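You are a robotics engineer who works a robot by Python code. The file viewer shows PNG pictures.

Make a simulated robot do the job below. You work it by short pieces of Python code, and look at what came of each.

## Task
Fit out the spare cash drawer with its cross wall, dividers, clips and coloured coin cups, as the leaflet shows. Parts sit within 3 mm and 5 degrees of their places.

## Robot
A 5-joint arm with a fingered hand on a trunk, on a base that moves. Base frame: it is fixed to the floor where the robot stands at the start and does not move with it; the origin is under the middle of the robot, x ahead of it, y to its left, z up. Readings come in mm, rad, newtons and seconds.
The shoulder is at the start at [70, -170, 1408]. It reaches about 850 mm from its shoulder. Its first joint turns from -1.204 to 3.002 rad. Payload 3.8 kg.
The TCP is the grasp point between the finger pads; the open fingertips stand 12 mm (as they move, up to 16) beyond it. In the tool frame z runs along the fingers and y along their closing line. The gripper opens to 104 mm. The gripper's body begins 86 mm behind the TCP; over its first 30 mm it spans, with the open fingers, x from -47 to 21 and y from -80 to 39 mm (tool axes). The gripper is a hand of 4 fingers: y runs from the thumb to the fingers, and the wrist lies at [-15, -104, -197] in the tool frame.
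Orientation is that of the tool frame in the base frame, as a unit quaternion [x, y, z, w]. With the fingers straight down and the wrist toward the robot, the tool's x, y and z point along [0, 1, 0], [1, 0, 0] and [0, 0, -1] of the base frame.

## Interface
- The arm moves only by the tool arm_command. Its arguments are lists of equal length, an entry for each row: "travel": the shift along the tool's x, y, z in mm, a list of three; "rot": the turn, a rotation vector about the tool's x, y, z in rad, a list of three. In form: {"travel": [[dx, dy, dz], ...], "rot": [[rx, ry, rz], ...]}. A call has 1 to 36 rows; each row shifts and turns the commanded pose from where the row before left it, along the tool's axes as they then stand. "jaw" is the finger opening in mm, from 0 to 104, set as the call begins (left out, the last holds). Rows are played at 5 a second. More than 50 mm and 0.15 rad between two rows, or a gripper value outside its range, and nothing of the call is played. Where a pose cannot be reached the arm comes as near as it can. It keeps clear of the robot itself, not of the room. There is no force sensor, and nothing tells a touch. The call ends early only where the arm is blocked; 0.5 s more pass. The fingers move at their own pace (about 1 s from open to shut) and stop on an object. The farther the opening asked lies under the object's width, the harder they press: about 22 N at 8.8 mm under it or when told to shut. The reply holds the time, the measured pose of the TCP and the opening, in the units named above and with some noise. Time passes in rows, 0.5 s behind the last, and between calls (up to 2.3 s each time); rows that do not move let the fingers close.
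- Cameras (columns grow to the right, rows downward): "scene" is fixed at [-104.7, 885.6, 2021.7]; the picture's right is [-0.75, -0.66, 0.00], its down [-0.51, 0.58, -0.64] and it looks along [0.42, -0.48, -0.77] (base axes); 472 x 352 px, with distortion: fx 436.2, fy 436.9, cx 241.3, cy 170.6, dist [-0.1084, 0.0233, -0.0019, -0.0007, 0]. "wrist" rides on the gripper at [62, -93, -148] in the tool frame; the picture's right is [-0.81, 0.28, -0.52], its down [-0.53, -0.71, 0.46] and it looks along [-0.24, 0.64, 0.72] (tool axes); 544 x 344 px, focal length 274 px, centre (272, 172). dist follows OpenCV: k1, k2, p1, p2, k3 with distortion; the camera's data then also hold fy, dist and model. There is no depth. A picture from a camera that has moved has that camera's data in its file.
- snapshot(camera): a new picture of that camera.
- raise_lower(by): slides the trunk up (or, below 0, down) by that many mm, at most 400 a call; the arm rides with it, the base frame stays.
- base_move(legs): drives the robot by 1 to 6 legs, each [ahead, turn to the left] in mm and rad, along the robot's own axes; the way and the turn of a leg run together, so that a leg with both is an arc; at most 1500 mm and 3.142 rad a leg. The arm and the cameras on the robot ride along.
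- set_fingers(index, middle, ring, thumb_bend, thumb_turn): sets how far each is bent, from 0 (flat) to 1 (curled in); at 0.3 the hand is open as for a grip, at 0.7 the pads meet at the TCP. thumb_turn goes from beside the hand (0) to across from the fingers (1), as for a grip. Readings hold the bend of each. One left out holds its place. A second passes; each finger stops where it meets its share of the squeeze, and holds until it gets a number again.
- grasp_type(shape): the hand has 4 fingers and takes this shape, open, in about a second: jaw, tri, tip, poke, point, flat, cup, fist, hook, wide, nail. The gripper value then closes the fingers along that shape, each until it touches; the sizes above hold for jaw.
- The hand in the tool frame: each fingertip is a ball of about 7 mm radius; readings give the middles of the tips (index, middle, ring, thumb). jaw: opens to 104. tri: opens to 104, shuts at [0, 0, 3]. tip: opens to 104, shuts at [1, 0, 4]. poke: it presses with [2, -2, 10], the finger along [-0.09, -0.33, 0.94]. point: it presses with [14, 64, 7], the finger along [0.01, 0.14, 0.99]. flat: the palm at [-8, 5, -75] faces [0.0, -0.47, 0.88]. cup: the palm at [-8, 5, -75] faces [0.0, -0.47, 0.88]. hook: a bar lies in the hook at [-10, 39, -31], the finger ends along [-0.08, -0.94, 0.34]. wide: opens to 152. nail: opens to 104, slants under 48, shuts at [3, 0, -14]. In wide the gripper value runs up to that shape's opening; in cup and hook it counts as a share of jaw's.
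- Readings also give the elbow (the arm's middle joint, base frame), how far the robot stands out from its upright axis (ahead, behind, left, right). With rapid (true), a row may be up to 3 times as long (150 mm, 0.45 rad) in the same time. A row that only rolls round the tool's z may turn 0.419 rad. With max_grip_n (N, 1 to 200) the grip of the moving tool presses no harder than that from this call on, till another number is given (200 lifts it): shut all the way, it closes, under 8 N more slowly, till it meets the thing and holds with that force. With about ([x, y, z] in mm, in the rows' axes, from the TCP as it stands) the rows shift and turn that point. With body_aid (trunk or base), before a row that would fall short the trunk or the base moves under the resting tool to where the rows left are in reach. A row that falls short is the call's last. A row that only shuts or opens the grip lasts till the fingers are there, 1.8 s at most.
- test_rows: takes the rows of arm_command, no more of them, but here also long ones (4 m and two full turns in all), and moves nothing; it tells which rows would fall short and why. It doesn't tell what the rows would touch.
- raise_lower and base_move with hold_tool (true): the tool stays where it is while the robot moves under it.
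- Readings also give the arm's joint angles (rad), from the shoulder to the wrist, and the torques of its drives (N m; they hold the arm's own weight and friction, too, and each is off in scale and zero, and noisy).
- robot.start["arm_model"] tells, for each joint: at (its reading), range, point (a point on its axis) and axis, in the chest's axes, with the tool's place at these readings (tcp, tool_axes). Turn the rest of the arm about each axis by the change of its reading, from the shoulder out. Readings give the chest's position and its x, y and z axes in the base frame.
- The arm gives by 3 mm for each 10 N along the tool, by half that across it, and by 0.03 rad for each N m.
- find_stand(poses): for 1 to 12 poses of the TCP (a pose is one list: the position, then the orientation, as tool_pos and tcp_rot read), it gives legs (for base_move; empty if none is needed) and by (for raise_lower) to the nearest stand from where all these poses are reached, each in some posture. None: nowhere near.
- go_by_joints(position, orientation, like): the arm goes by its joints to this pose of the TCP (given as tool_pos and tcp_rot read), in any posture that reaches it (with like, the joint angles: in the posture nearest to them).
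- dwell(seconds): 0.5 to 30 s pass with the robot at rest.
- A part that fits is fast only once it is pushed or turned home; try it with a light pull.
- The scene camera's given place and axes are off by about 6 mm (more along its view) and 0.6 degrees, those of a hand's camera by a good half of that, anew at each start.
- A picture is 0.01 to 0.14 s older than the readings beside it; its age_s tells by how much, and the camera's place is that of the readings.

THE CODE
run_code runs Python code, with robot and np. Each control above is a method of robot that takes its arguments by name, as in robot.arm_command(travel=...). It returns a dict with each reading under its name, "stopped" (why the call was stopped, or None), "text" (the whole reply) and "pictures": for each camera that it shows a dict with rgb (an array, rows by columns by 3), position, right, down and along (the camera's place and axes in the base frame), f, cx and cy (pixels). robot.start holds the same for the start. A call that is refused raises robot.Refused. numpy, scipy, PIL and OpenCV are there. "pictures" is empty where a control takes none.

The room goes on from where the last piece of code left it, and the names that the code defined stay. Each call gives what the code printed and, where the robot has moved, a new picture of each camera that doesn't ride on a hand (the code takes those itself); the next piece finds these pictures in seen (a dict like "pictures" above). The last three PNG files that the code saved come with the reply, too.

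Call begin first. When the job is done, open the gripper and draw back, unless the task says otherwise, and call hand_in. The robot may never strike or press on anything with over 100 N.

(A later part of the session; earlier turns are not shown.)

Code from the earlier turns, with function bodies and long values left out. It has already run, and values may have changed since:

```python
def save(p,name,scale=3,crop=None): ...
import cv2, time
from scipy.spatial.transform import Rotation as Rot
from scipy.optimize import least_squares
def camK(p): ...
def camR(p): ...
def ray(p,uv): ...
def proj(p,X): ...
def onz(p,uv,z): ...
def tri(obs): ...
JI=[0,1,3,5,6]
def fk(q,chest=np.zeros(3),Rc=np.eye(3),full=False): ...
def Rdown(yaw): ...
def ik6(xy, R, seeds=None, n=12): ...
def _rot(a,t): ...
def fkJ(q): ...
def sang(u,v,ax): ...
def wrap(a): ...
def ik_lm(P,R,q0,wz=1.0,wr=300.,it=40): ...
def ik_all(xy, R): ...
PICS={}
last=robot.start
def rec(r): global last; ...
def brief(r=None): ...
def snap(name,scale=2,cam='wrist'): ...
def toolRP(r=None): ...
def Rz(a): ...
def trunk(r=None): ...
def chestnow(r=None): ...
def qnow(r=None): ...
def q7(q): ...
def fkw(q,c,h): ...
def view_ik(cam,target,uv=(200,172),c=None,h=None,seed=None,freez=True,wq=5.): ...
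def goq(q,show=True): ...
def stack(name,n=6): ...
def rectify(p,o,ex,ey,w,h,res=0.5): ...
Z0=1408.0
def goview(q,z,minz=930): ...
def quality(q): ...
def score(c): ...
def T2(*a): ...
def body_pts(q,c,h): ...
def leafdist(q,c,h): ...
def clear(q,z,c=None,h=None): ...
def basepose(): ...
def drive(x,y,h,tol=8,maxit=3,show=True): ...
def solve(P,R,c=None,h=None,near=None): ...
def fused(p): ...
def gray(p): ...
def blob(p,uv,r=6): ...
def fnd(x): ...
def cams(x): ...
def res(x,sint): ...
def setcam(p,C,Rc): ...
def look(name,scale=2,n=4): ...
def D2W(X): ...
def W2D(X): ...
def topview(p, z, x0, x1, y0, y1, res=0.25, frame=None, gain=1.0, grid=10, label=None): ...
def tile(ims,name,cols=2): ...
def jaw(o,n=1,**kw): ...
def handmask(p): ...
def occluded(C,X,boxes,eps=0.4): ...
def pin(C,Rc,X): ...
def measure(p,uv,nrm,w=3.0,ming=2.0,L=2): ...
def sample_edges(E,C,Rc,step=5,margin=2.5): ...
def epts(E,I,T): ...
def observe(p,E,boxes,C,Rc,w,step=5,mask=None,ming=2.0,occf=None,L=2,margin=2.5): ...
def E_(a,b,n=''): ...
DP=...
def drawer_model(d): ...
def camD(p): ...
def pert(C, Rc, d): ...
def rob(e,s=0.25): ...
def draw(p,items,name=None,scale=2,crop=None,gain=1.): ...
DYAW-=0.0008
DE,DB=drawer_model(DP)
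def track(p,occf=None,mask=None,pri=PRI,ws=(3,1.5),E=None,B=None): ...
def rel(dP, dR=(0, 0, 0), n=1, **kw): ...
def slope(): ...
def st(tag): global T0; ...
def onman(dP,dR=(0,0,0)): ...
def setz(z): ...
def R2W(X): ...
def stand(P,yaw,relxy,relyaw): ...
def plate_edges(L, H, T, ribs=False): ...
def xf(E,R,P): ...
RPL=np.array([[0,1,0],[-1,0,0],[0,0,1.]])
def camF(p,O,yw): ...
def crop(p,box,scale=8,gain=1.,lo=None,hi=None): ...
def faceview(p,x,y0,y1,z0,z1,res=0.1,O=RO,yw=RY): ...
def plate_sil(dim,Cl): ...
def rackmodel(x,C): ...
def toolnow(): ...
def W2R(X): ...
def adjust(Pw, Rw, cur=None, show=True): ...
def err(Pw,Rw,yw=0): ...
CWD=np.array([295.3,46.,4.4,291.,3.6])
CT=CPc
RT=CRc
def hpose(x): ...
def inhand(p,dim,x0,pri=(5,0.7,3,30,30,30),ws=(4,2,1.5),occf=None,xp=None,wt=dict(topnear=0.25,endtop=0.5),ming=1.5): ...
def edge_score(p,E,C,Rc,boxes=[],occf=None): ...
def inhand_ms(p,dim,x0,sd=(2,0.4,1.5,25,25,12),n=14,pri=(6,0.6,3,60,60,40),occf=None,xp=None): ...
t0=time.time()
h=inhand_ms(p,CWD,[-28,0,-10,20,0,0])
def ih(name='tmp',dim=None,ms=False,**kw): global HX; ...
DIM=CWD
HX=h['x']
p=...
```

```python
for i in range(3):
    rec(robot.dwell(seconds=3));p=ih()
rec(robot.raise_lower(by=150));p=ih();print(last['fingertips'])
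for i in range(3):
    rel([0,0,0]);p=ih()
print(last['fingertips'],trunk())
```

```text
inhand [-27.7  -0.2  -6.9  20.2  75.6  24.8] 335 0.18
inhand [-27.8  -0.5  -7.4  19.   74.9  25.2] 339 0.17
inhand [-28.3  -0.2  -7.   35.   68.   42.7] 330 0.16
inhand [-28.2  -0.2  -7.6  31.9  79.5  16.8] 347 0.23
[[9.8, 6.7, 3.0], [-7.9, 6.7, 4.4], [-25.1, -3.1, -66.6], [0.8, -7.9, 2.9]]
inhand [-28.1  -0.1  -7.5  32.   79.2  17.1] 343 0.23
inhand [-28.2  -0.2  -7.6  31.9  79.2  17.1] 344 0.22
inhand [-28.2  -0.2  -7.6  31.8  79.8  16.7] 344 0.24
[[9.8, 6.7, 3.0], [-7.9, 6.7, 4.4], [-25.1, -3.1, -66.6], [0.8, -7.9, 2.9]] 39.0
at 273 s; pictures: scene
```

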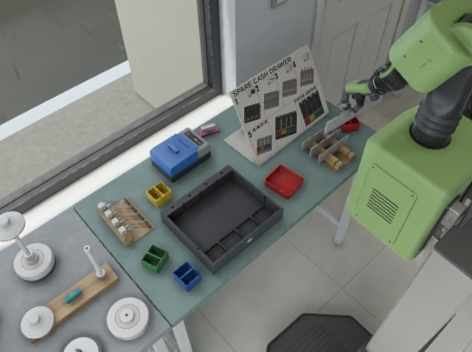

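```python
Pi=D2W([-176.6,28,950]);sb=stand(Pi,DYAW,(450,-400),0.0);print(Pi,sb)
drive(*sb);p=ih();brief()
def tstate(p,dim=None):
    # track the drawer with the held plate masked, return tool and plate poses in the drawer frame
    h=p['ih'];m=handmask(p).copy();pts=np.array([e[i] for e in h['E'] for i in(0,1)]);R,P=hpose(h['x'])
    if (dim is None and DIM is CWD): pts=np.vstack([pts,np.array([[s*78,8,0] for s in(1,-1)])@R.T+P])
    uv=pin(CT,RT,pts)[0];mm=np.zeros_like(m);cv2.fillConvexPoly(mm,cv2.convexHull(uv.round().astype(np.int32)),1);m|=cv2.dilate(mm,np.ones((9,9),np.uint8))
    t=track(p,mask=m);t['Rp']=t['R']@R;t['Pp']=t['R']@P+t['P'];return t
def corners(t,dim=None):
    L,H,T,Lb,Tb=DIM if dim is None else dim
    return np.array([[-Lb/2,0,-H],[Lb/2,0,-H],[-L/2,0,0],[L/2,0,0]])@t['Rp'].T+t['Pp']
R,P=toolnow();print(W2D(P))
setz(Z0+trunk()-(P[2]-935));p=ih('i1');t=tstate(p);print(t['P'],t['x'],t['n'],t['med']);print(corners(t))
draw(p,[('pts',t['uv'],(255,0,0)),('pts',p['ih']['uv'],(0,255,0))],'t1.png',2.4,gain=1.3)
```

```text
[437.78 354.4  950.  ] (np.float64(24.1838048461251), np.float64(791.9370729655632), np.float64(-0.08687660894320723))
legs [[0.0, 1.55], [483.5, 0.0], [0.0, -1.51]] -> [ 18.4   792.9    -0.083] None
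inhand [-29.   -0.2  -7.3  42.  100.3  31.9] 333 0.18
t 284.3 stop None tcp [428.3, 356.4, 1069.9] rot [0.737, 0.676, -0.001, 0.001] open 0.0 q [-0.927  1.986  1.927 -0.361  1.988] chest [18.1, 792.7, 1446.6] base [18.5, 793.6, -0.08]
[-186.11    29.528 1070.484]
inhand [-28.1  -0.1  -7.3  39.4  58.3  64.1] 329 0.15
[-185.009   29.011  935.439] [ 0.674 -0.094 -0.971  0.173 -0.451  0.382] 275 0.11295004171727531
[[-177.291  148.515  904.861]
 [-196.025 -141.443  888.91 ]
 [-175.575  148.031  950.876]
 [-194.586 -146.212  934.69 ]]
at 288 s; pictures: scene, t1.png
```

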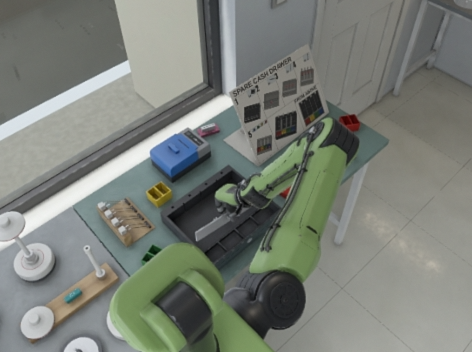

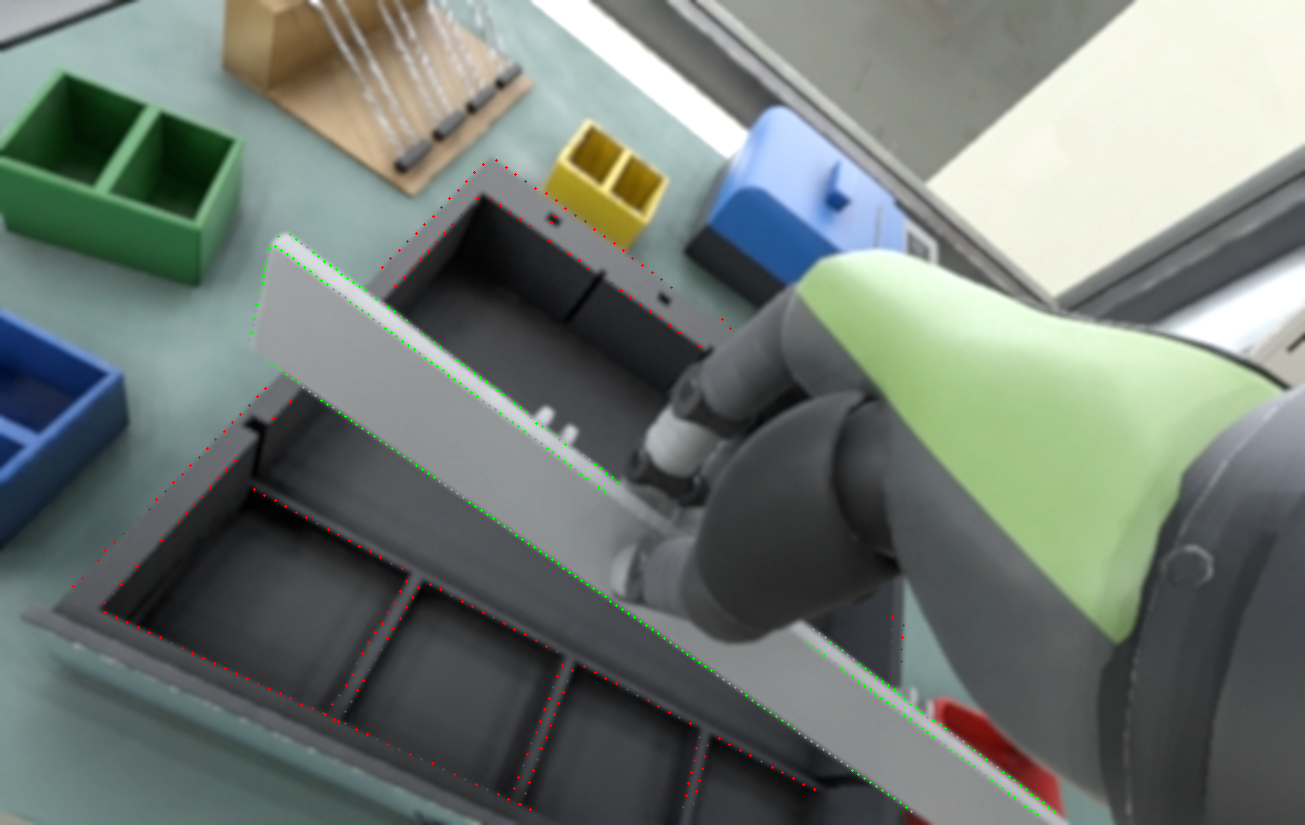

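```python
def angs(t,ax):
    # plate attitude against the wanted frame ax (3x3), as rotation vector in drawer axes, mrad
    return Rot.from_matrix(t['Rp']@ax.T).as_rotvec()*1000
def show(tag='',name='i',pic=None,**kw):
    p=ih(name,**kw);t=tstate(p);c=corners(t)
    print(tag,'tool',t['P'].round(1),'ang',angs(t,AXP).round(0),'bot',c[0].round(1),c[1].round(1),'trk',t['x'].round(1),t['n'],round(t['med'],2),'trunk',trunk())
    if pic:draw(p,[],pic+'.png',2.4,gain=1.3)
    return t
def mv(dx=0,dy=0,rot=(0,0,0),keepz=True):
    # shift in drawer axes by the arm, height kept by the trunk
    Z=Rz(DYAW);dP=Z@[dx,dy,0];dR=Z@np.array(rot,float)/1000;d=onman(dP[:2],dR)
    global ZERR
    ZERR+=d[2];k=round(ZERR) if keepz else 0
    if k<0: rec(robot.raise_lower(by=-k));ZERR-=k
    r=rel(d,dR)
    if r['stopped']:print('STOP',r['stopped'])
    if k>0: rec(robot.raise_lower(by=-k));ZERR-=k
ZERR=0;AXP=RPL
t=show()
a=angs(t,AXP);print(a)
mv(0,0,(0,-a[1],45))
t=show()
c=corners(t);m=(c[0]+c[1])/2;mv(-176.6-m[0],1.5-m[1]);t=show(pic='t1')
```

```text
inhand [-28.8   0.2  -7.1  48.2 102.7  24.5] 334 0.21
 tool [-185.1   28.9  935.3] ang [100.  45. -24.] bot [-183.1  149.5  911.2] [-190.6 -139.9  882.2] trk [ 0.7 -0.1 -1.   0.2 -0.4  0.3] 274 0.11 trunk -96.0
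[100.365  45.086 -23.809]
inhand [-28.7   0.1  -7.   49.1 101.9  31.6] 334 0.19
 tool [-184.9   29.4  934.3] ang [99.  6. 14.] bot [-186.1  150.   909.9] [-182.3 -139.5  881.2] trk [ 0.3 -0.3 -0.5  0.1 -0.5  0.7] 261 0.11 trunk -104.0
inhand [-28.1  -0.1  -6.4  46.9  76.3  78.9] 325 0.18
 tool [-176.4   25.4  934.2] ang [ 74.   3. -34.] bot [-170.7  145.8  905.6] [-180.7 -144.3  884. ] trk [ 0.9 -1.  -0.2 -0.5 -0.6  0.9] 269 0.11 trunk -108.0
at 292 s; pictures: scene, t1.png
```

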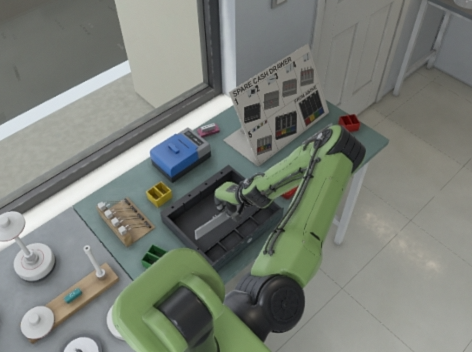

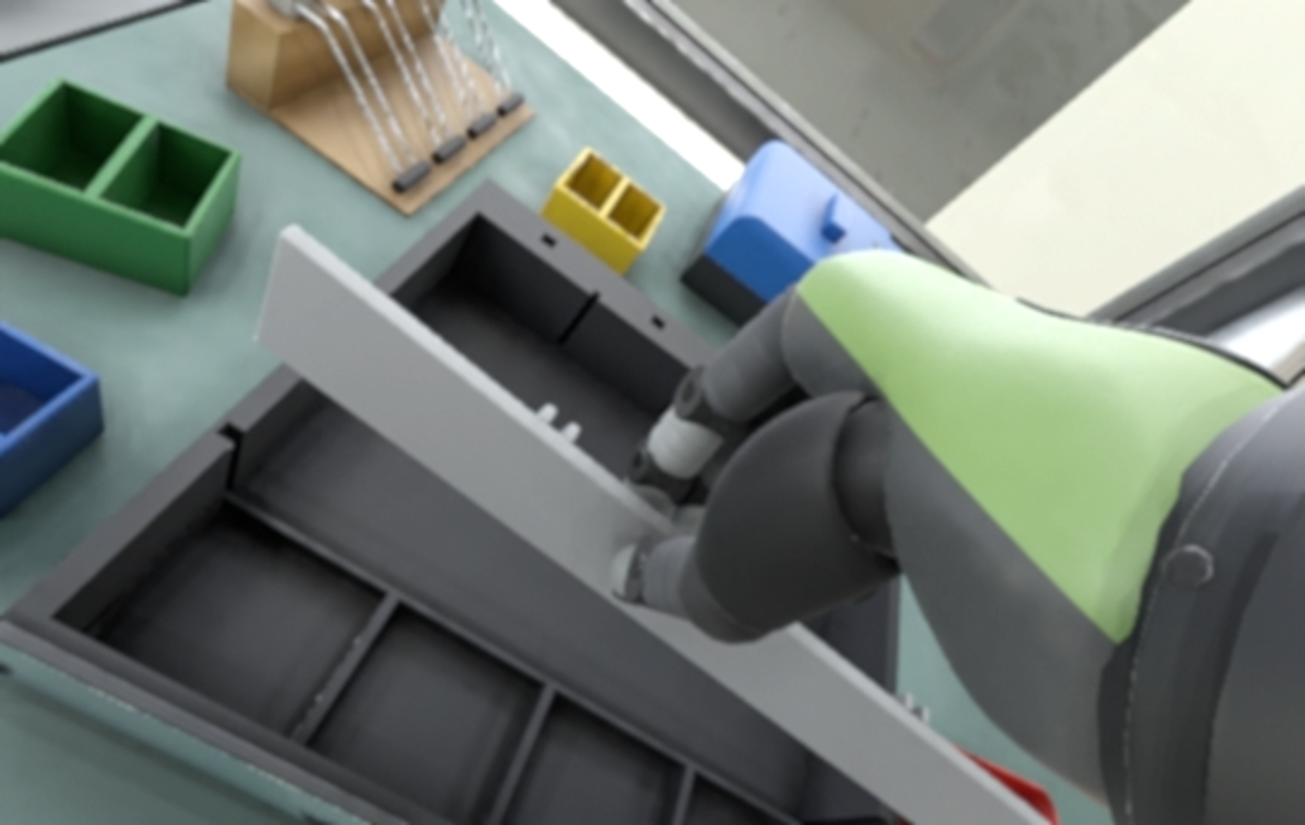

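```python
rec(robot.raise_lower(by=-20));t=show()
c=corners(t);print(c)
rec(robot.raise_lower(by=-round(c[1][2]-858.2+4)));t=show(pic='t1')
```

```text
inhand [-28.   -0.1  -6.4  47.4  72.7  81.7] 324 0.17
 tool [-176.9   25.2  914.8] ang [ 71.   5. -37.] bot [-170.8  145.5  885.8] [-181.7 -144.5  865. ] trk [ 0.7 -0.1 -0.6  0.1 -0.2  0.9] 288 0.1 trunk -128.0
[[-170.837  145.519  885.769]
 [-181.733 -144.537  865.035]
 [-170.606  144.377  931.805]
 [-181.663 -149.965  910.764]]
inhand [-29.1  -0.2  -6.6  37.7  88.6  54.4] 327 0.15
 tool [-176.8   25.3  903.6] ang [ 87.  -5. -10.] bot [-174.4  145.1  877.1] [-177.1 -144.8  851.8] trk [ 0.5 -0.3 -0.3  0.  -0.1  1.6] 294 0.11 trunk -139.0
at 295 s; pictures: scene, t1.png
```

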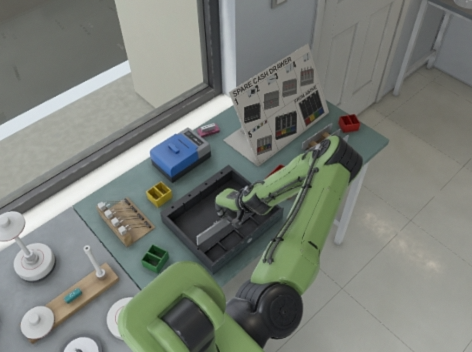

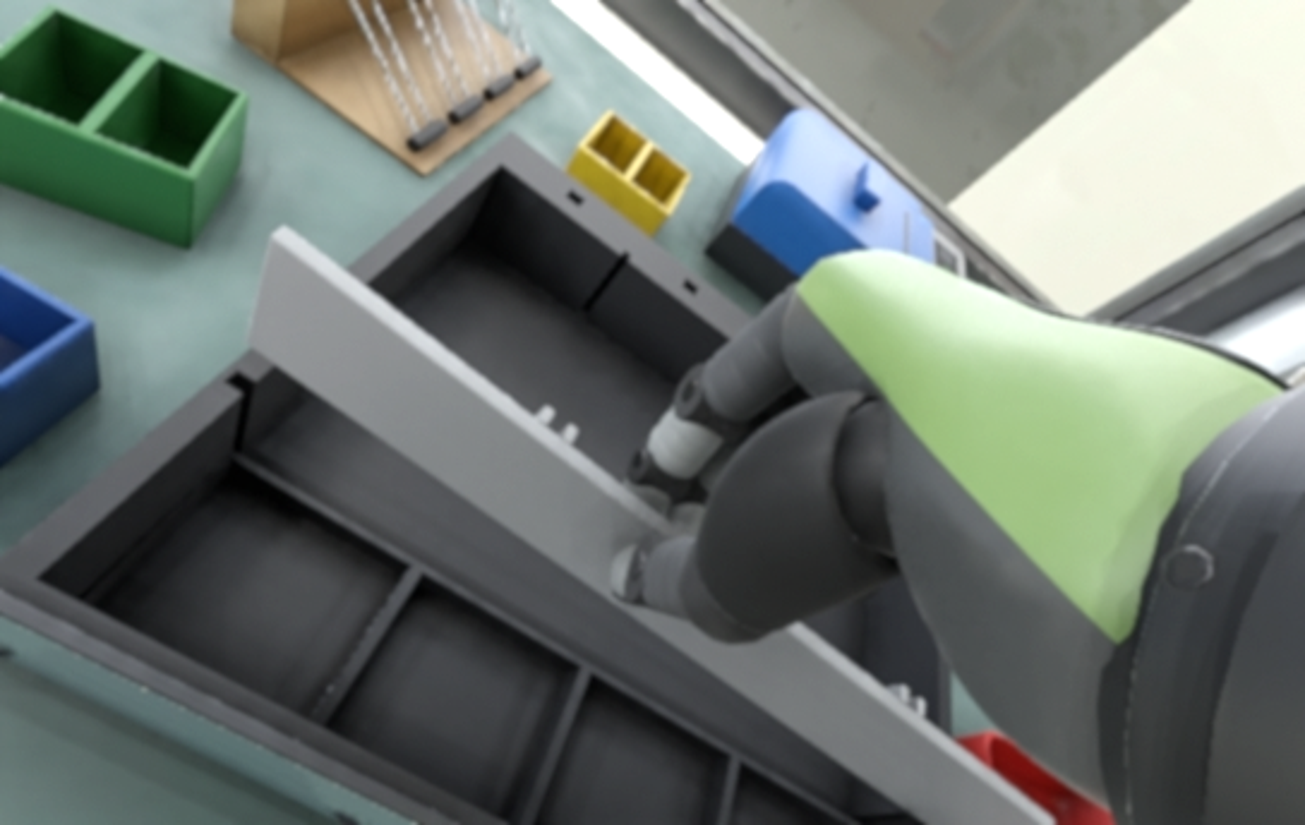

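```python
def inhand(p,dim,x0,pri=(5,0.7,3,30,30,30),ws=(4,2,1.5),occf=None,xp=None,wt=dict(topnear=0.25,endtop=0.5),ming=1.5):
    x=np.array(x0,float);xp=x.copy() if xp is None else np.array(xp,float);pri=np.array(pri,float)
    def model(x):
        R,P=hpose(x);return xf(plate_sil(dim,R.T@(CT-P)),R,P)
    def prior(x):
        R,P=hpose(x);d=x-xp;d[1]=R[:,1]@(P-np.array([0,YG,3.5]));return d/pri
    for w in ws:
        E=model(x);I,T,uv,nr,g=observe(p,E,[],CT,RT,w,step=3,occf=occf,ming=ming);g=g*np.array([wt.get(E[j][2],1) for j in I])
        def f(x):
            e=((pin(CT,RT,epts(model(x),I,T)[0])[0]-uv)*nr).sum(1);return np.r_[rob(e)*g*0.5,prior(x)]
        o=least_squares(f,x,max_nfev=15);x=o.x
    E=model(x);e=((pin(CT,RT,epts(E,I,T)[0])[0]-uv)*nr).sum(1)
    p['ih']=dict(x=x,E=E,uv=uv,med=np.median(np.abs(e)),n=len(e),sd=np.sqrt(np.diag(np.linalg.inv(o.jac.T@o.jac))),pr=prior(x));return p['ih']
YG=-0.3;PRH=(6,0.3,3,60,60,60)
def inhand_ms(p,dim,x0,sd=(2,0.4,1.5,25,25,20),n=14,occf=None,xp=None):
    rng=np.random.default_rng(1);best=None;xp=np.array(x0 if xp is None else xp,float)
    for i in range(n):
        xs=np.array(x0,float)+(rng.normal(size=6)*sd if i else 0)
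        try:h=inhand(p,dim,xs,pri=PRH,ws=(3,2,1.5),xp=xp,occf=occf)
        except Exception as ex: continue
        h['score']=edge_score(p,h['E'],CT,RT,occf=occf)-0.5*(h['pr']**2).sum()
        if best is None or h['score']>best['score']:best=h
    p['ih']=best;return best
def ih(name='tmp',dim=None,ms=False,**kw):
    global HX
    p=look(name,0);dim=DIM if dim is None else dim
    h=inhand(p,dim,HX,pri=PRH,ws=(3,2,1.5),xp=HX,**kw)
    if ms or h['med']>0.27 or np.abs(h['x']-HX)[:3].max()>1.2: h=inhand_ms(p,dim,HX,xp=HX,**kw)
    HX=h['x'];print('inhand',h['x'].round(1),h['n'],round(h['med'],2),'y res %.2f'%(h['pr'][1]*PRH[1]));return p
t=show()
rec(robot.raise_lower(by=-10));t=show(pic='t1');print(last['fingertips'])
```

```text
inhand [-29.7  -1.5  -8.3  28.1  88.6  54.5] 330 0.16 y res -0.03
 tool [-176.8   25.3  903.6] ang [ 87. -15. -10.] bot [-175.4  144.5  878.9] [-178.1 -145.4  853.5] trk [ 0.5 -0.2 -0.3 -0.  -0.2  1.5] 292 0.11 trunk -139.0
inhand [-29.8  -1.5  -8.3  28.1  89.2  52. ] 331 0.14 y res -0.04
 tool [-176.9   25.1  893.9] ang [ 88. -13.  -7.] bot [-175.8  144.3  869.2] [-177.8 -145.6  843.7] trk [ 1.3 -0.2 -0.3  0.2  0.2  0.4] 299 0.1 trunk -149.0
[[8.5, 7.4, 2.3], [-7.1, 6.5, 4.4], [-25.1, -3.1, -66.6], [0.8, -7.9, 2.9]]
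at 297 s; pictures: scene, t1.png
```

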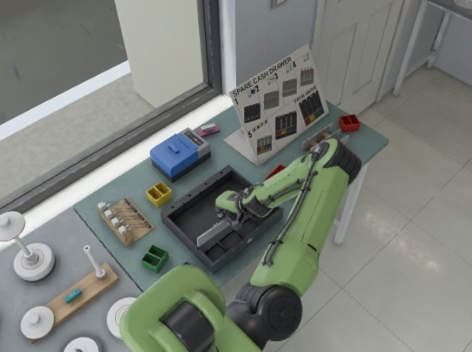

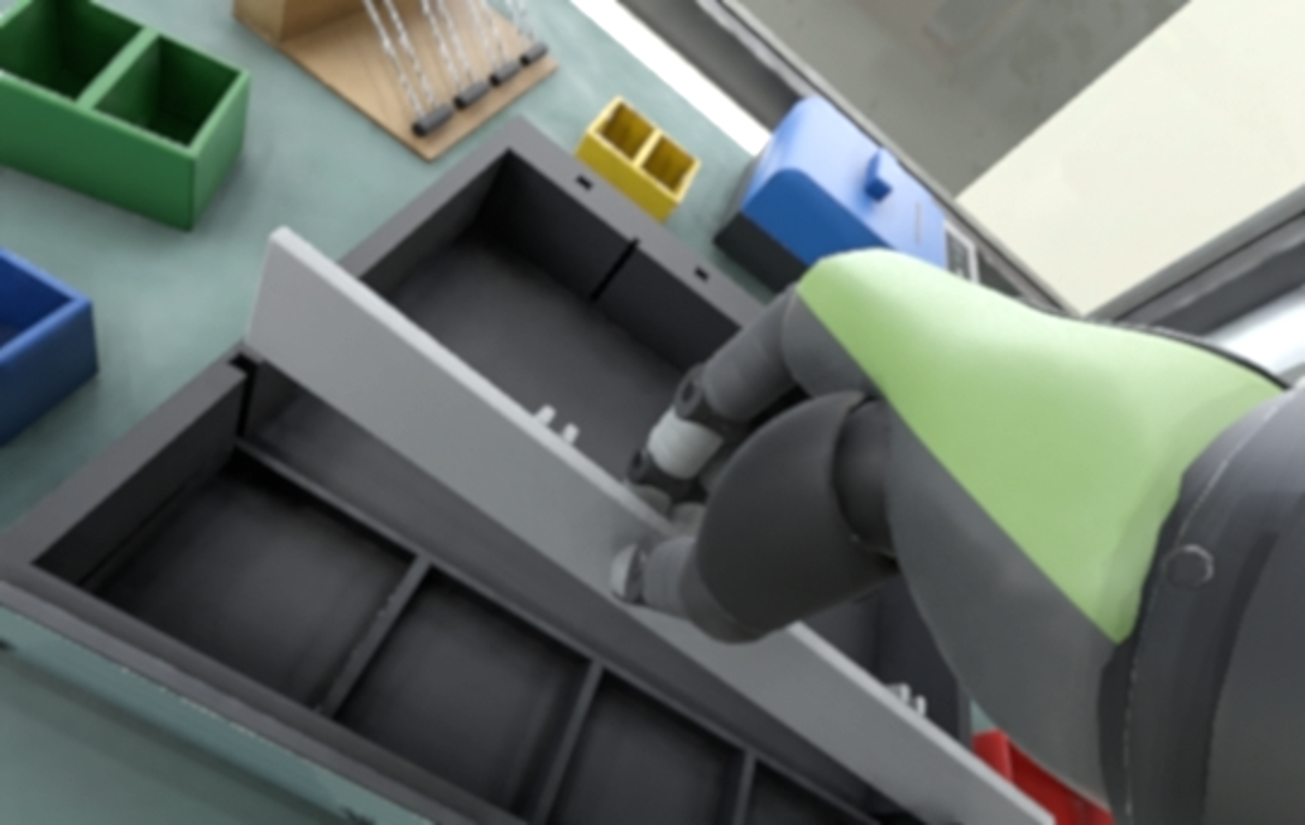

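```python
mv(0,2.5,(-35,0,0));t=show()
c=corners(t);rec(robot.raise_lower(by=-max(1,round(c[0][2]-858.2-2))));t=show()
def zoomD(p,t,X,half=22,scale=12,gain=1.4,over=True):
    uv=pin(t['C'],t['Rc'],np.array([X],float))[0][0];u,v=int(np.clip(uv[0],half,544-half)),int(np.clip(uv[1],half,344-half))
    it=[('E',(DE,t['C'],t['Rc']),(255,0,0))]+([('E',(p['ih']['E'],CT,RT),(0,255,0))] if 'ih' in p else [])
    return draw(p,it if over else [],None,scale,(u-half,v-half,u+half,v+half),gain)
p=PICS['i'];tile([zoomD(p,t,(-176.6,145,858),over=o) for o in(0,1)],'t1.png')
```

```text
inhand [-29.7  -1.5  -8.5  29.   84.5  54. ] 331 0.15 y res -0.04
 tool [-176.8   27.5  893.9] ang [ 50. -18.  -9.] bot [-175.5  145.7  864.8] [-177.9 -145.   850.2] trk [ 0.6  0.1 -0.5  0.2 -0.6  0.3] 303 0.11 trunk -149.0
inhand [-29.5  -1.5  -8.5  28.9  82.9  52.7] 332 0.15 y res -0.02
 tool [-176.9   27.   889.6] ang [ 48. -17.  -8.] bot [-175.6  145.3  860.1] [-177.8 -145.4  846.2] trk [ 1.2 -0.3 -0.6  0.1 -0.2  1.9] 308 0.1 trunk -154.0
at 299 s; pictures: scene, t1.png
```

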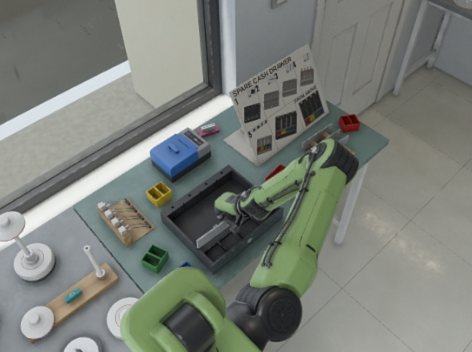

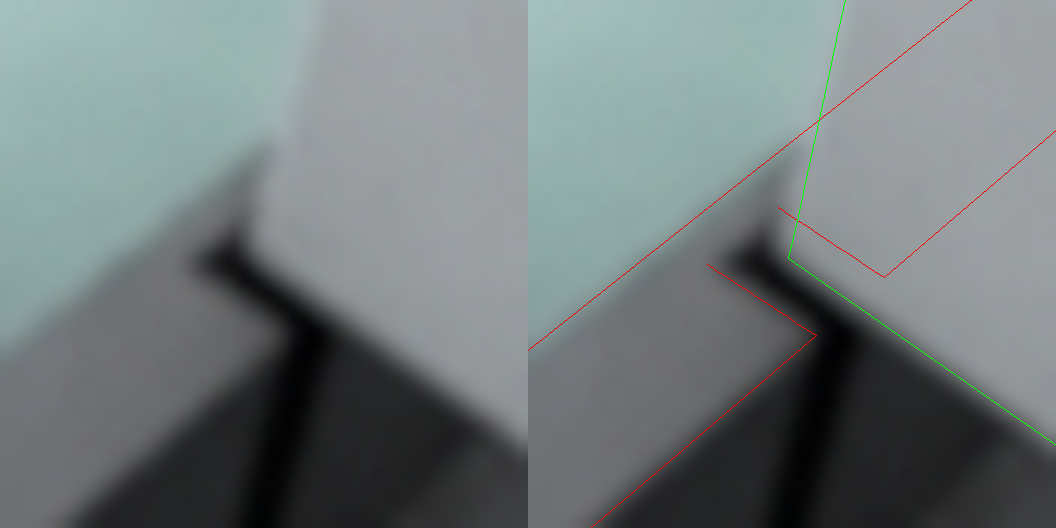

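```python
mv(-0.7,-0.5);t=show()
rec(robot.raise_lower(by=-5));t=show()
p=PICS['i'];tile([zoomD(p,t,(-176.6,145,858),over=o) for o in(0,1)],'t1.png')
```

```text
inhand [-29.3  -1.2  -8.5  29.1  82.5  45.9] 334 0.18 y res -0.01
 tool [-177.8   27.   888.8] ang [ 47. -16.  -1.] bot [-177.4  145.5  859.3] [-177.6 -145.2  845.5] trk [ 0.6 -0.1 -0.   0.2  0.   0.7] 310 0.1 trunk -154.0
inhand [-29.5  -1.3  -7.9  25.1 107.4  44.2] 331 0.16 y res -0.02
 tool [-177.8   26.6  883.9] ang [ 73. -20.   1.] bot [-177.6  145.8  857.5] [-177.  -144.5  836.4] trk [ 0.8  0.1 -0.   0.8 -0.5  0.4] 312 0.11 trunk -159.0
at 302 s; pictures: scene, t1.png
```

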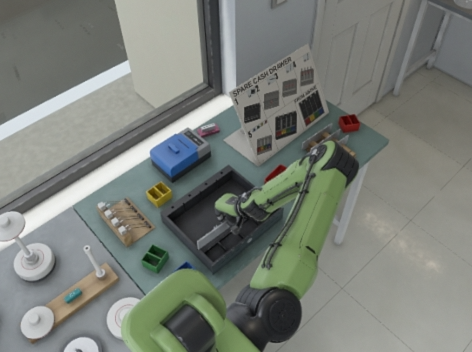

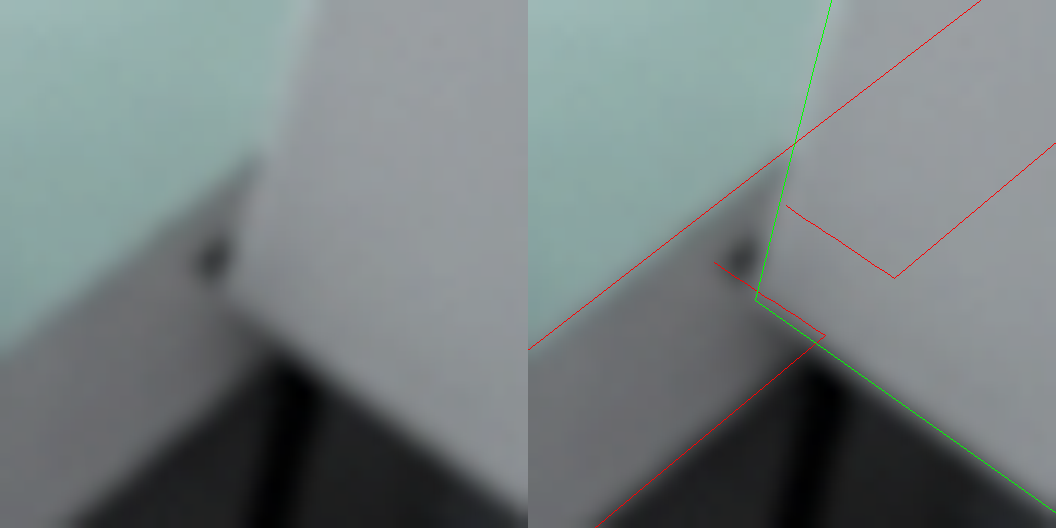

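```python
mv(0.8,0);t=show()
p=PICS['i'];tile([zoomD(p,t,(-176.6,145,858),over=o) for o in(0,1)],'t1.png')
```

```text
inhand [-29.3  -1.3  -8.2  27.5  95.9  45.9] 331 0.18 y res 0.00
 tool [-177.4   26.8  883.8] ang [ 61. -16.  -1.] bot [-177.   145.9  855.9] [-177.2 -144.6  838.2] trk [ 0.9  0.2 -0.2  0.8 -0.1  0.4] 312 0.11 trunk -159.0
at 303 s; pictures: scene, t1.png
```

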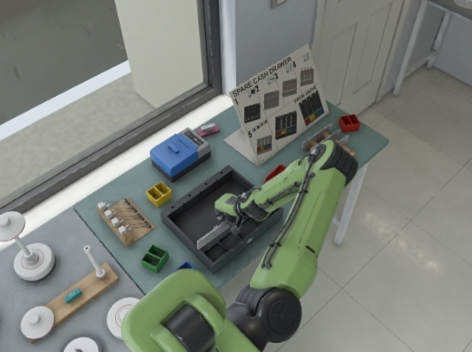

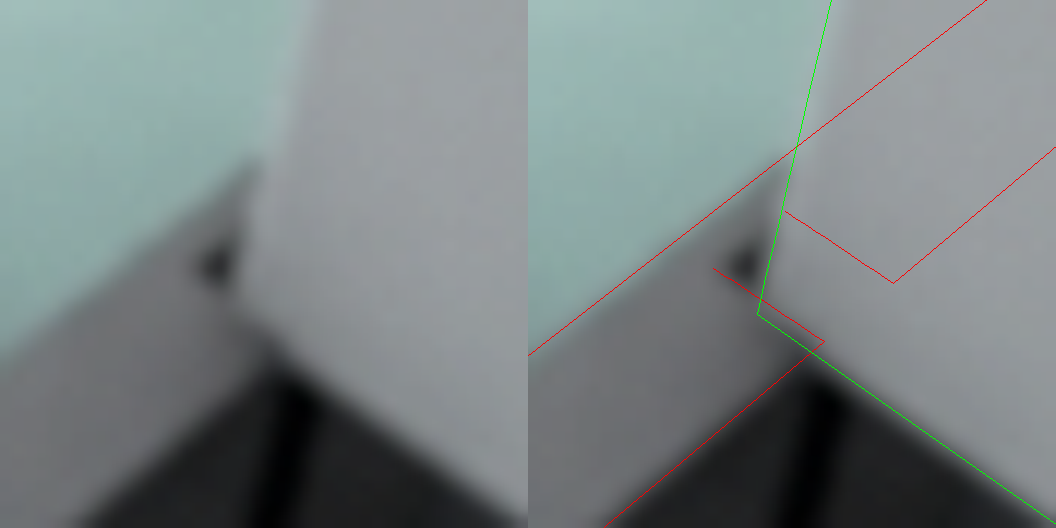

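```python
rec(robot.raise_lower(by=-4));t=show()
mv(0,1,(-40,10,0));t=show()
for i in range(2):
    rec(robot.raise_lower(by=-10));t=show(pic='t1');print(last['joint torques'])
```

```text
inhand [-29.4  -1.3  -8.2  30.2  93.9  46.9] 331 0.16 y res 0.00
 tool [-177.    26.8  880.1] ang [ 59. -14.  -2.] bot [-176.5  145.6  852. ] [-177.  -144.8  834.8] trk [ 0.9 -0.5  0.2  0.3 -0.4  1.6] 311 0.11 trunk -163.0
inhand [-29.5  -1.3  -7.7  38.1 112.4  49.7] 328 0.15 y res -0.04
 tool [-176.9   27.9  879.5] ang [40.  0. -3.] bot [-176.7  146.3  849.1] [-177.7 -144.5  837.4] trk [ 0.8 -0.3 -0.9  0.6 -0.2  0.4] 319 0.11 trunk -162.0
inhand [-29.3  -1.3  -7.7  38.5 114.6  51.2] 325 0.15 y res -0.02
 tool [-176.9   27.6  869.7] ang [43.  5. -6.] bot [-176.5  146.3  839.7] [-178.2 -144.5  827.3] trk [ 0.6 -0.3 -0.4  0.3  0.2  0.9] 325 0.11 trunk -172.0
[8.94, 7.24, 0.09, -0.86, 0.06, -0.29, 0.07]
inhand [-29.9  -1.   -7.6  44.5 123.1  43.2] 320 0.32 y res -0.03
 tool [-176.9   27.7  860.3] ang [51. 11.  3.] bot [-177.7  146.1  831.5] [-177.1 -144.6  816.6] trk [ 1.2 -0.4  0.1  0.4  0.1  1.4] 305 0.12 trunk -182.0
[8.47, 7.31, 0.09, -1.06, 0.08, -0.4, 0.03]
at 309 s; pictures: scene, t1.png
```

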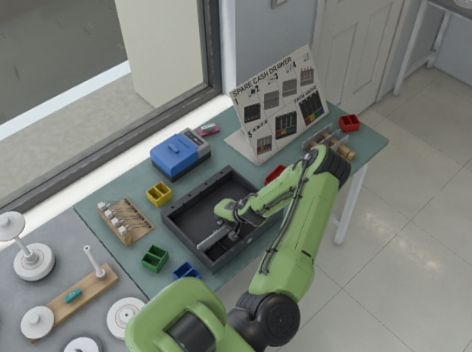

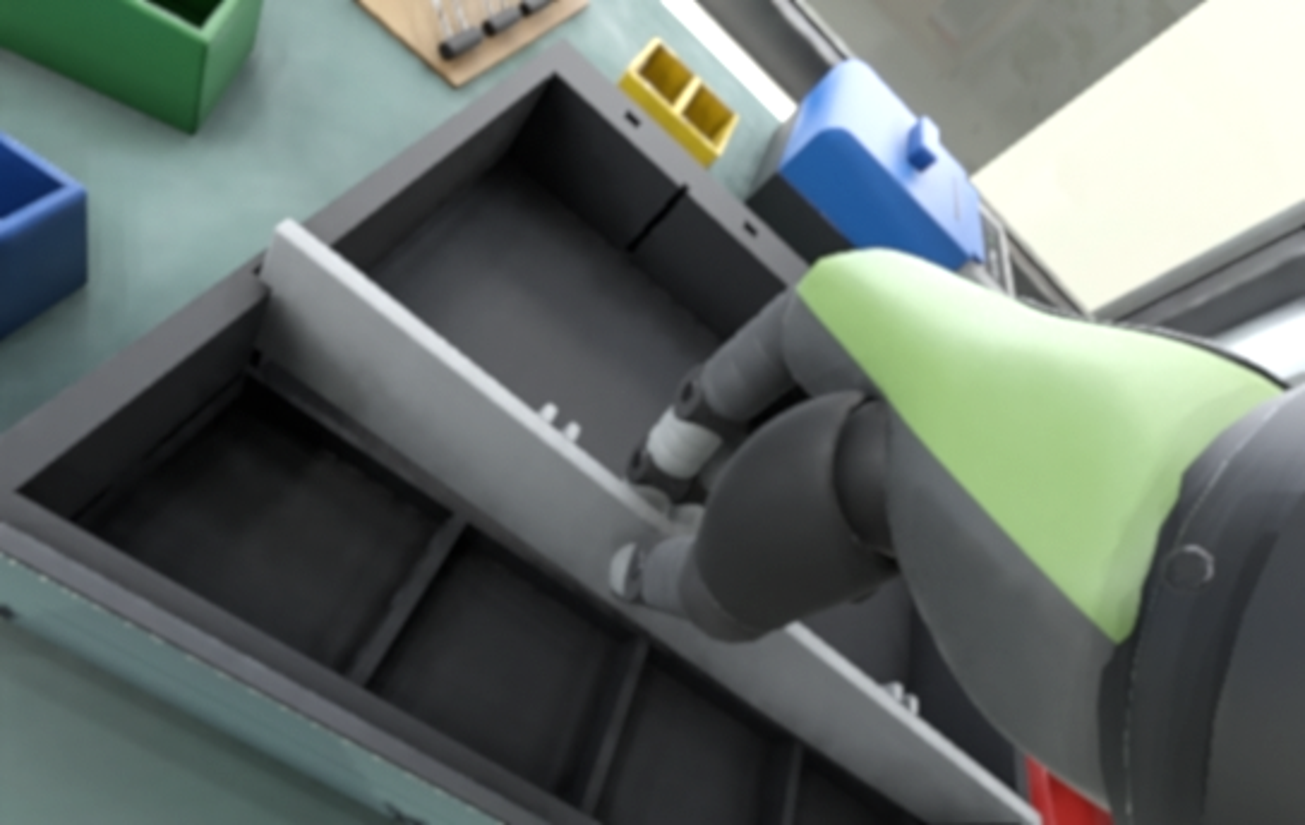

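```python
def occD(p,extra=()):
    R,P=p['tool'];B=DB+[((-182,-142,800),(-179.6,142,822.5))]+list(extra)
    def f(X):
        return occluded(W2D(p['position']),W2D(X@R.T+P),B,eps=0.0)
    return f
def ih(name='tmp',dim=None,ms=False,extra=()):
    global HX
    p=look(name,0);dim=DIM if dim is None else dim;kw=dict(occf=occD(p,extra))
    h=inhand(p,dim,HX,pri=PRH,ws=(3,2,1.5),xp=HX,**kw)
    if ms or h['med']>0.27 or np.abs(h['x']-HX)[:3].max()>1.2: h=inhand_ms(p,dim,HX,xp=HX,**kw)
    HX=h['x'];print('inhand',h['x'].round(1),h['n'],round(h['med'],2),'y res %.2f'%(h['pr'][1]*PRH[1]));return p
mv(0,0.5,(-20,0,0))
for i in range(3):
    rec(robot.raise_lower(by=-6));t=show(pic='t1');print('   top',corners(t)[2:,2].round(1),last['joint torques'],last['fingertips'])
```

```text
inhand [-32.   -0.4  -6.   18.9 177.6   9.4] 242 0.31 y res -0.06
 tool [-176.9   28.2  854.2] ang [ 81. -12.  38.] bot [-181.3  145.7  829.2] [-170.  -144.2  805.7] trk [ 1.1  0.6 -0.6  0.6  0.2  1.1] 277 0.14 trunk -188.0
   top [875.2 851.3] [9.18, 6.82, 0.06, -1.21, 0.06, -0.41, 0.05] [[7.8, 7.4, 4.3], [-8.0, 7.4, 3.9], [-25.1, -3.1, -66.6], [-0.2, -6.5, 2.5]]
inhand [-32.9  -0.8  -7.1 -52.9 184.5  -6.1] 201 0.25 y res -0.01
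 tool [-176.9   28.1  847.7] ang [ 90. -83.  58.] bot [-181.8  144.8  824.9] [-164.  -144.5  799.6] trk [ 0.6 -0.4 -0.3  0.3  0.4  1.2] 290 0.15 trunk -194.0
   top [870.7 845. ] [9.04, 6.82, 0.07, -1.09, 0.09, -0.38, 0.04] [[7.8, 7.4, 4.3], [-8.0, 7.4, 3.9], [-25.1, -3.1, -66.6], [-0.2, -6.5, 2.5]]
inhand [-32.7  -1.2  -9.1 -77.  181.5 -10.5] 201 0.17 y res 0.01
 tool [-175.9   29.1  844.1] ang [  84. -111.   62.] bot [-180.8  146.2  822.5] [-161.4 -143.2  799.1] trk [ 0.8 -0.6 -0.2  0.6  0.4  0.4] 287 0.15 trunk -200.0
   top [868.3 844.5] [5.09, 6.28, 0.07, -0.07, 0.08, 0.34, 0.07] [[7.1, 6.6, 3.0], [-8.9, 5.8, 4.7], [-25.1, -3.1, -66.6], [-1.2, -8.1, 3.1]]
at 313 s; pictures: scene, t1.png
```

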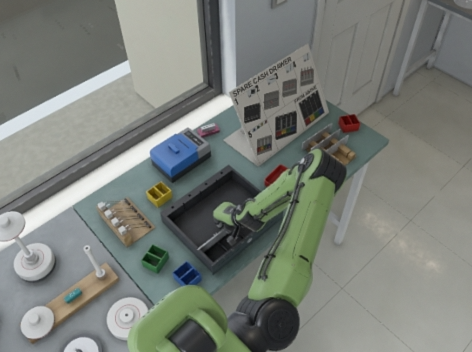

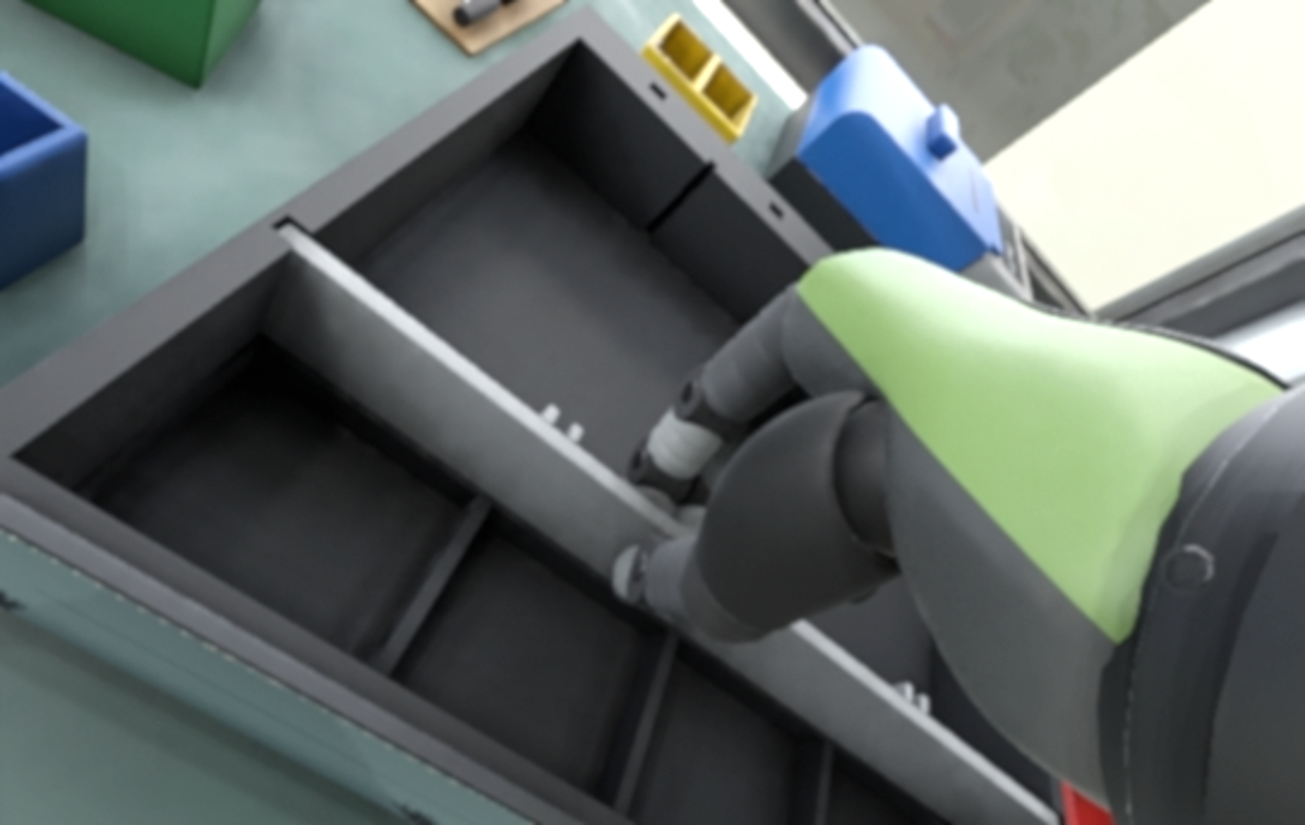

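```python
def topline(p,t,a,b,off,zg,w=4,mask=None,n=2):
    # far top edge of a plate standing on the line a-b (drawer xy), edge shifted by off; returns z along it
    a=np.array(a,float)+off;b=np.array(b,float)+off;x=np.array([zg,zg],float)
    for w_ in(w,2,1.5):
        mk=lambda x:[E_((*a,x[0]),(*b,x[1]))]
        I,T,uv,nr,g=observe(p,mk(x),DB,t['C'],t['Rc'],w_,step=3,mask=mask,ming=4)
        o=least_squares(lambda x:rob(((pin(t['C'],t['Rc'],epts(mk(x),I,T)[0])[0]-uv)*nr).sum(1))*g,x);x=o.x
    return x,len(I),uv
p=PICS['i']
for zg in(853,856,859):
    z,n,uv=topline(p,t,(-176.6,142),(-176.6,-142),np.array([2.3,0]),zg,w=2.5);print(z,n)
draw(p,[('pts',uv,(255,0,0))],'t1.png',2.4)
print('floor',[W2D(T2('d4',u,'d5',v)).round(1) for u,v in (((251,133),(311,237)),((360,209),(400,318)),((458,276),(483,401)))])
```

```text
[850.361 850.389] 94
[856.961 857.409] 95
[856.96  857.413] 95
[603.6 383.7 816.9] [(0.0, 0.0), (-0.0, -0.0)]
[608.7 313.5 805.2] [(-0.1, -0.0), (0.1, 0.0)]
[592.  240.5 818. ] [(0.1, 0.1), (-0.1, -0.1)]
floor [array([-13.9,  71.6, 816.9]), array([ -2.8,   2.1, 805.2]), array([-13.1, -72.1, 818. ])]
at 313 s; pictures: t1.png
```

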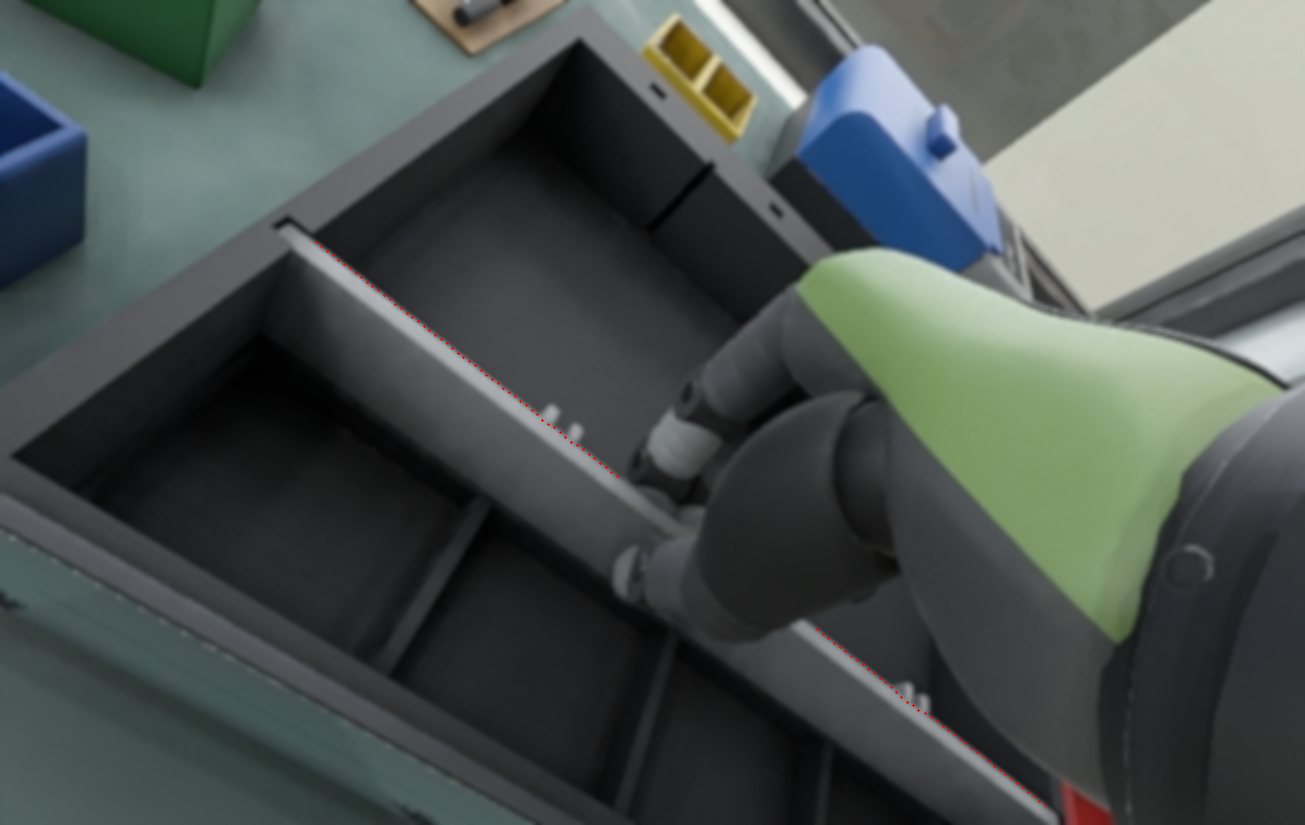

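```python
for k in('d1','d2','d3','d4','d5','d6'):
    p=PICS[k];C,Rc=camD(p);out=[]
    for a,b in(((DP['xbi'],-130),(DP['xbi'],130)),((-170,142.2),(-25,142.2)),((-170,-142.2),(-25,-142.2))):
        try:
            z,n,_=topline(p,dict(C=C,Rc=Rc),a,b,np.zeros(2),812,w=3)
            if n>8: out.append((z.round(1).tolist(),n))
        except Exception as ex: pass
    print(k,out)
def wallz(name='i'):
    p=look(name,0);m=handmask(p).copy()
    t=track(p,E=DE2,B=DB2)
    z,n,uv=topline(p,t,(-176.6,142),(-176.6,-142),np.array([2.3,0]),WZ[0],w=3);WZ[0]=z.mean()
    print('tool',t['P'].round(1),'trunk',trunk(),'wall top',z.round(1),n,'tq',np.array(last['joint torques'])[[0,1,3,5]]);return t
DE2=[e for e in DE if e[2] not in('g',)];DB2=DB+[((-179.5,-148,812),(-173.5,148,860))];WZ=[857.]
t=wallz()
for i in range(3):
    rec(robot.raise_lower(by=2));t=wallz()
```

```text
d1 [([811.3, 812.1], 45), ([810.0, 810.6], 30)]
d2 [([813.2, 813.7], 62), ([810.4, 810.4], 32)]
d3 [([811.1, 810.8], 33), ([810.3, 810.9], 26)]
d4 [([810.5, 811.8], 41), ([811.2, 811.2], 19), ([817.1, 810.1], 9)]
d5 [([809.9, 812.2], 16)]
d6 [([800.5, 797.8], 26)]
tool [-175.9   29.2  844.1] trunk -200.0 wall top [856.9 857.4] 95 tq [ 5.22  6.17 -0.05  0.37]
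tool [-176.6   28.9  844.8] trunk -198.0 wall top [856.  856.4] 95 tq [ 7.43  6.38 -0.8  -0.2 ]
tool [-176.4   28.8  845.2] trunk -196.0 wall top [856.3 856.8] 95 tq [ 9.03  7.08 -1.09 -0.33]
tool [-176.7   29.1  847.5] trunk -194.0 wall top [859.7 856.6] 95 tq [ 9.01  7.17 -0.83 -0.3 ]
at 317 s; pictures: scene
```

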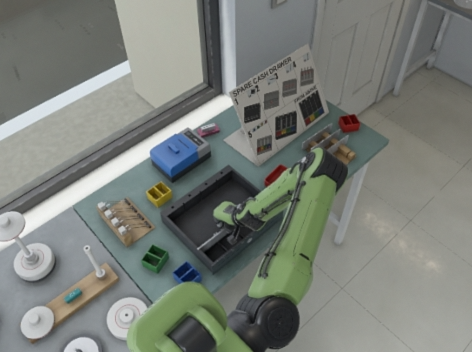

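```python
rec(robot.raise_lower(by=-3));jaw(0,n=3,max_grip_n=200)
def force(tq0):
    c,h=chestnow();P,R,J,_=fkJ(qnow());d=np.array(last['joint torques'])[JI]-tq0
    w=np.array([1/.25,1/.25,1/.12,1/.04,1/.03]);A=(J[:3].T/1000)*w[:,None]
    F=np.linalg.solve(A.T@A+np.eye(3)*0.01,-A.T@(d*w));return Rz(h-DYAW)@F
TQ0=np.array([9.05,7.0,-1.05,-0.35,0.06])
for by in(-3,-3,-2):
    rec(robot.raise_lower(by=by));t=wallz();print('F',force(TQ0).round(1),last['fingertips'])
for by in(5,3,3):
    rec(robot.raise_lower(by=by));t=wallz();print('F',force(TQ0).round(1))
```

```text
jaw 0 -> 0.2 [0.7, 0.7, 1.0, 0.7, 1.0] [[7.5, 6.5, 2.7], [-8.4, 5.6, 4.4], [-25.1, -3.1, -66.6], [1.1, -7.3, 3.1]] None
tool [-175.8   29.5  844.3] trunk -200.0 wall top [857.  857.3] 96 tq [ 5.56  6.57 -0.45  0.18]
F [-2.8 -1.3 11.1] [[7.5, 6.5, 2.7], [-11.1, 5.8, 4.4], [-25.1, -3.1, -66.6], [-1.1, -6.7, 2.4]]
tool [-175.6   30.6  843.4] trunk -203.0 wall top [857.  857.3] 95 tq [ 3.18  5.01 -0.75  0.23]
F [-3.1  0.1 17.9] [[6.9, 5.8, 3.1], [-14.1, 5.4, 4.5], [-25.1, -3.1, -66.6], [-2.9, -7.8, 3.0]]
tool [-175.4   31.1  842.9] trunk -205.0 wall top [857.  857.3] 95 tq [ 1.62  5.22 -0.03  0.71]
F [-5.8 -2.  23.9] [[6.9, 5.8, 3.1], [-13.9, 5.1, 2.9], [-25.1, -3.1, -66.6], [-3.0, -7.9, 2.4]]
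tool [-175.8   30.5  843.8] trunk -200.0 wall top [856.7 857. ] 95 tq [ 6.54  5.41 -1.69 -0.48]
F [0.7 2.5 6.2]
tool [-176.5   30.3  844.5] trunk -197.0 wall top [856.  856.6] 95 tq [ 8.7   6.17 -1.94 -0.87]
F [ 3.4  3.5 -2.2]
tool [-176.6   30.3  847.5] trunk -194.0 wall top [853.2 858.2] 89 tq [ 8.7   6.88 -2.36 -1.02]
F [ 0.9  3.5 -0.4]
at 326 s; pictures: scene
```

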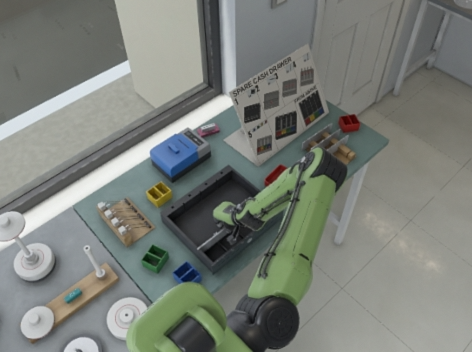

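```python
rec(robot.raise_lower(by=-5));WZ=[857.];t=wallz();print('F',force(TQ0).round(1))
jaw(24,max_grip_n=12);rec(robot.raise_lower(by=60));t=wallz('cw1');save(PICS['cw1'],'t1.png',2.4)
p=PICS['cw1']
tile([topview(p,856.7,-190,-160,y-15,y+15,0.08,gain=1.3,grid=5) for y in(140,71.4,-71.4)],'t2.png',3)
```

```text
tool [-176.9   29.4  844.3] trunk -199.0 wall top [856.1 856.4] 94 tq [ 7.41  6.58 -1.3  -0.44]
F [0.7 1.4 3.2]
jaw 24 -> 23.2 [0.61, 0.61, 0.95, 0.61, 1.0] [[7.9, 19.6, 4.2], [-9.0, 18.8, 4.5], [-24.8, -7.0, -55.7], [0.5, -19.8, 3.0]] None
tool [-177.3   28.3  902.2] trunk -139.0 wall top [856.1 856.8] 78 tq [ 8.97  7.28 -0.88 -0.3 ]
at 331 s; pictures: scene, t1.png, t2.png
```

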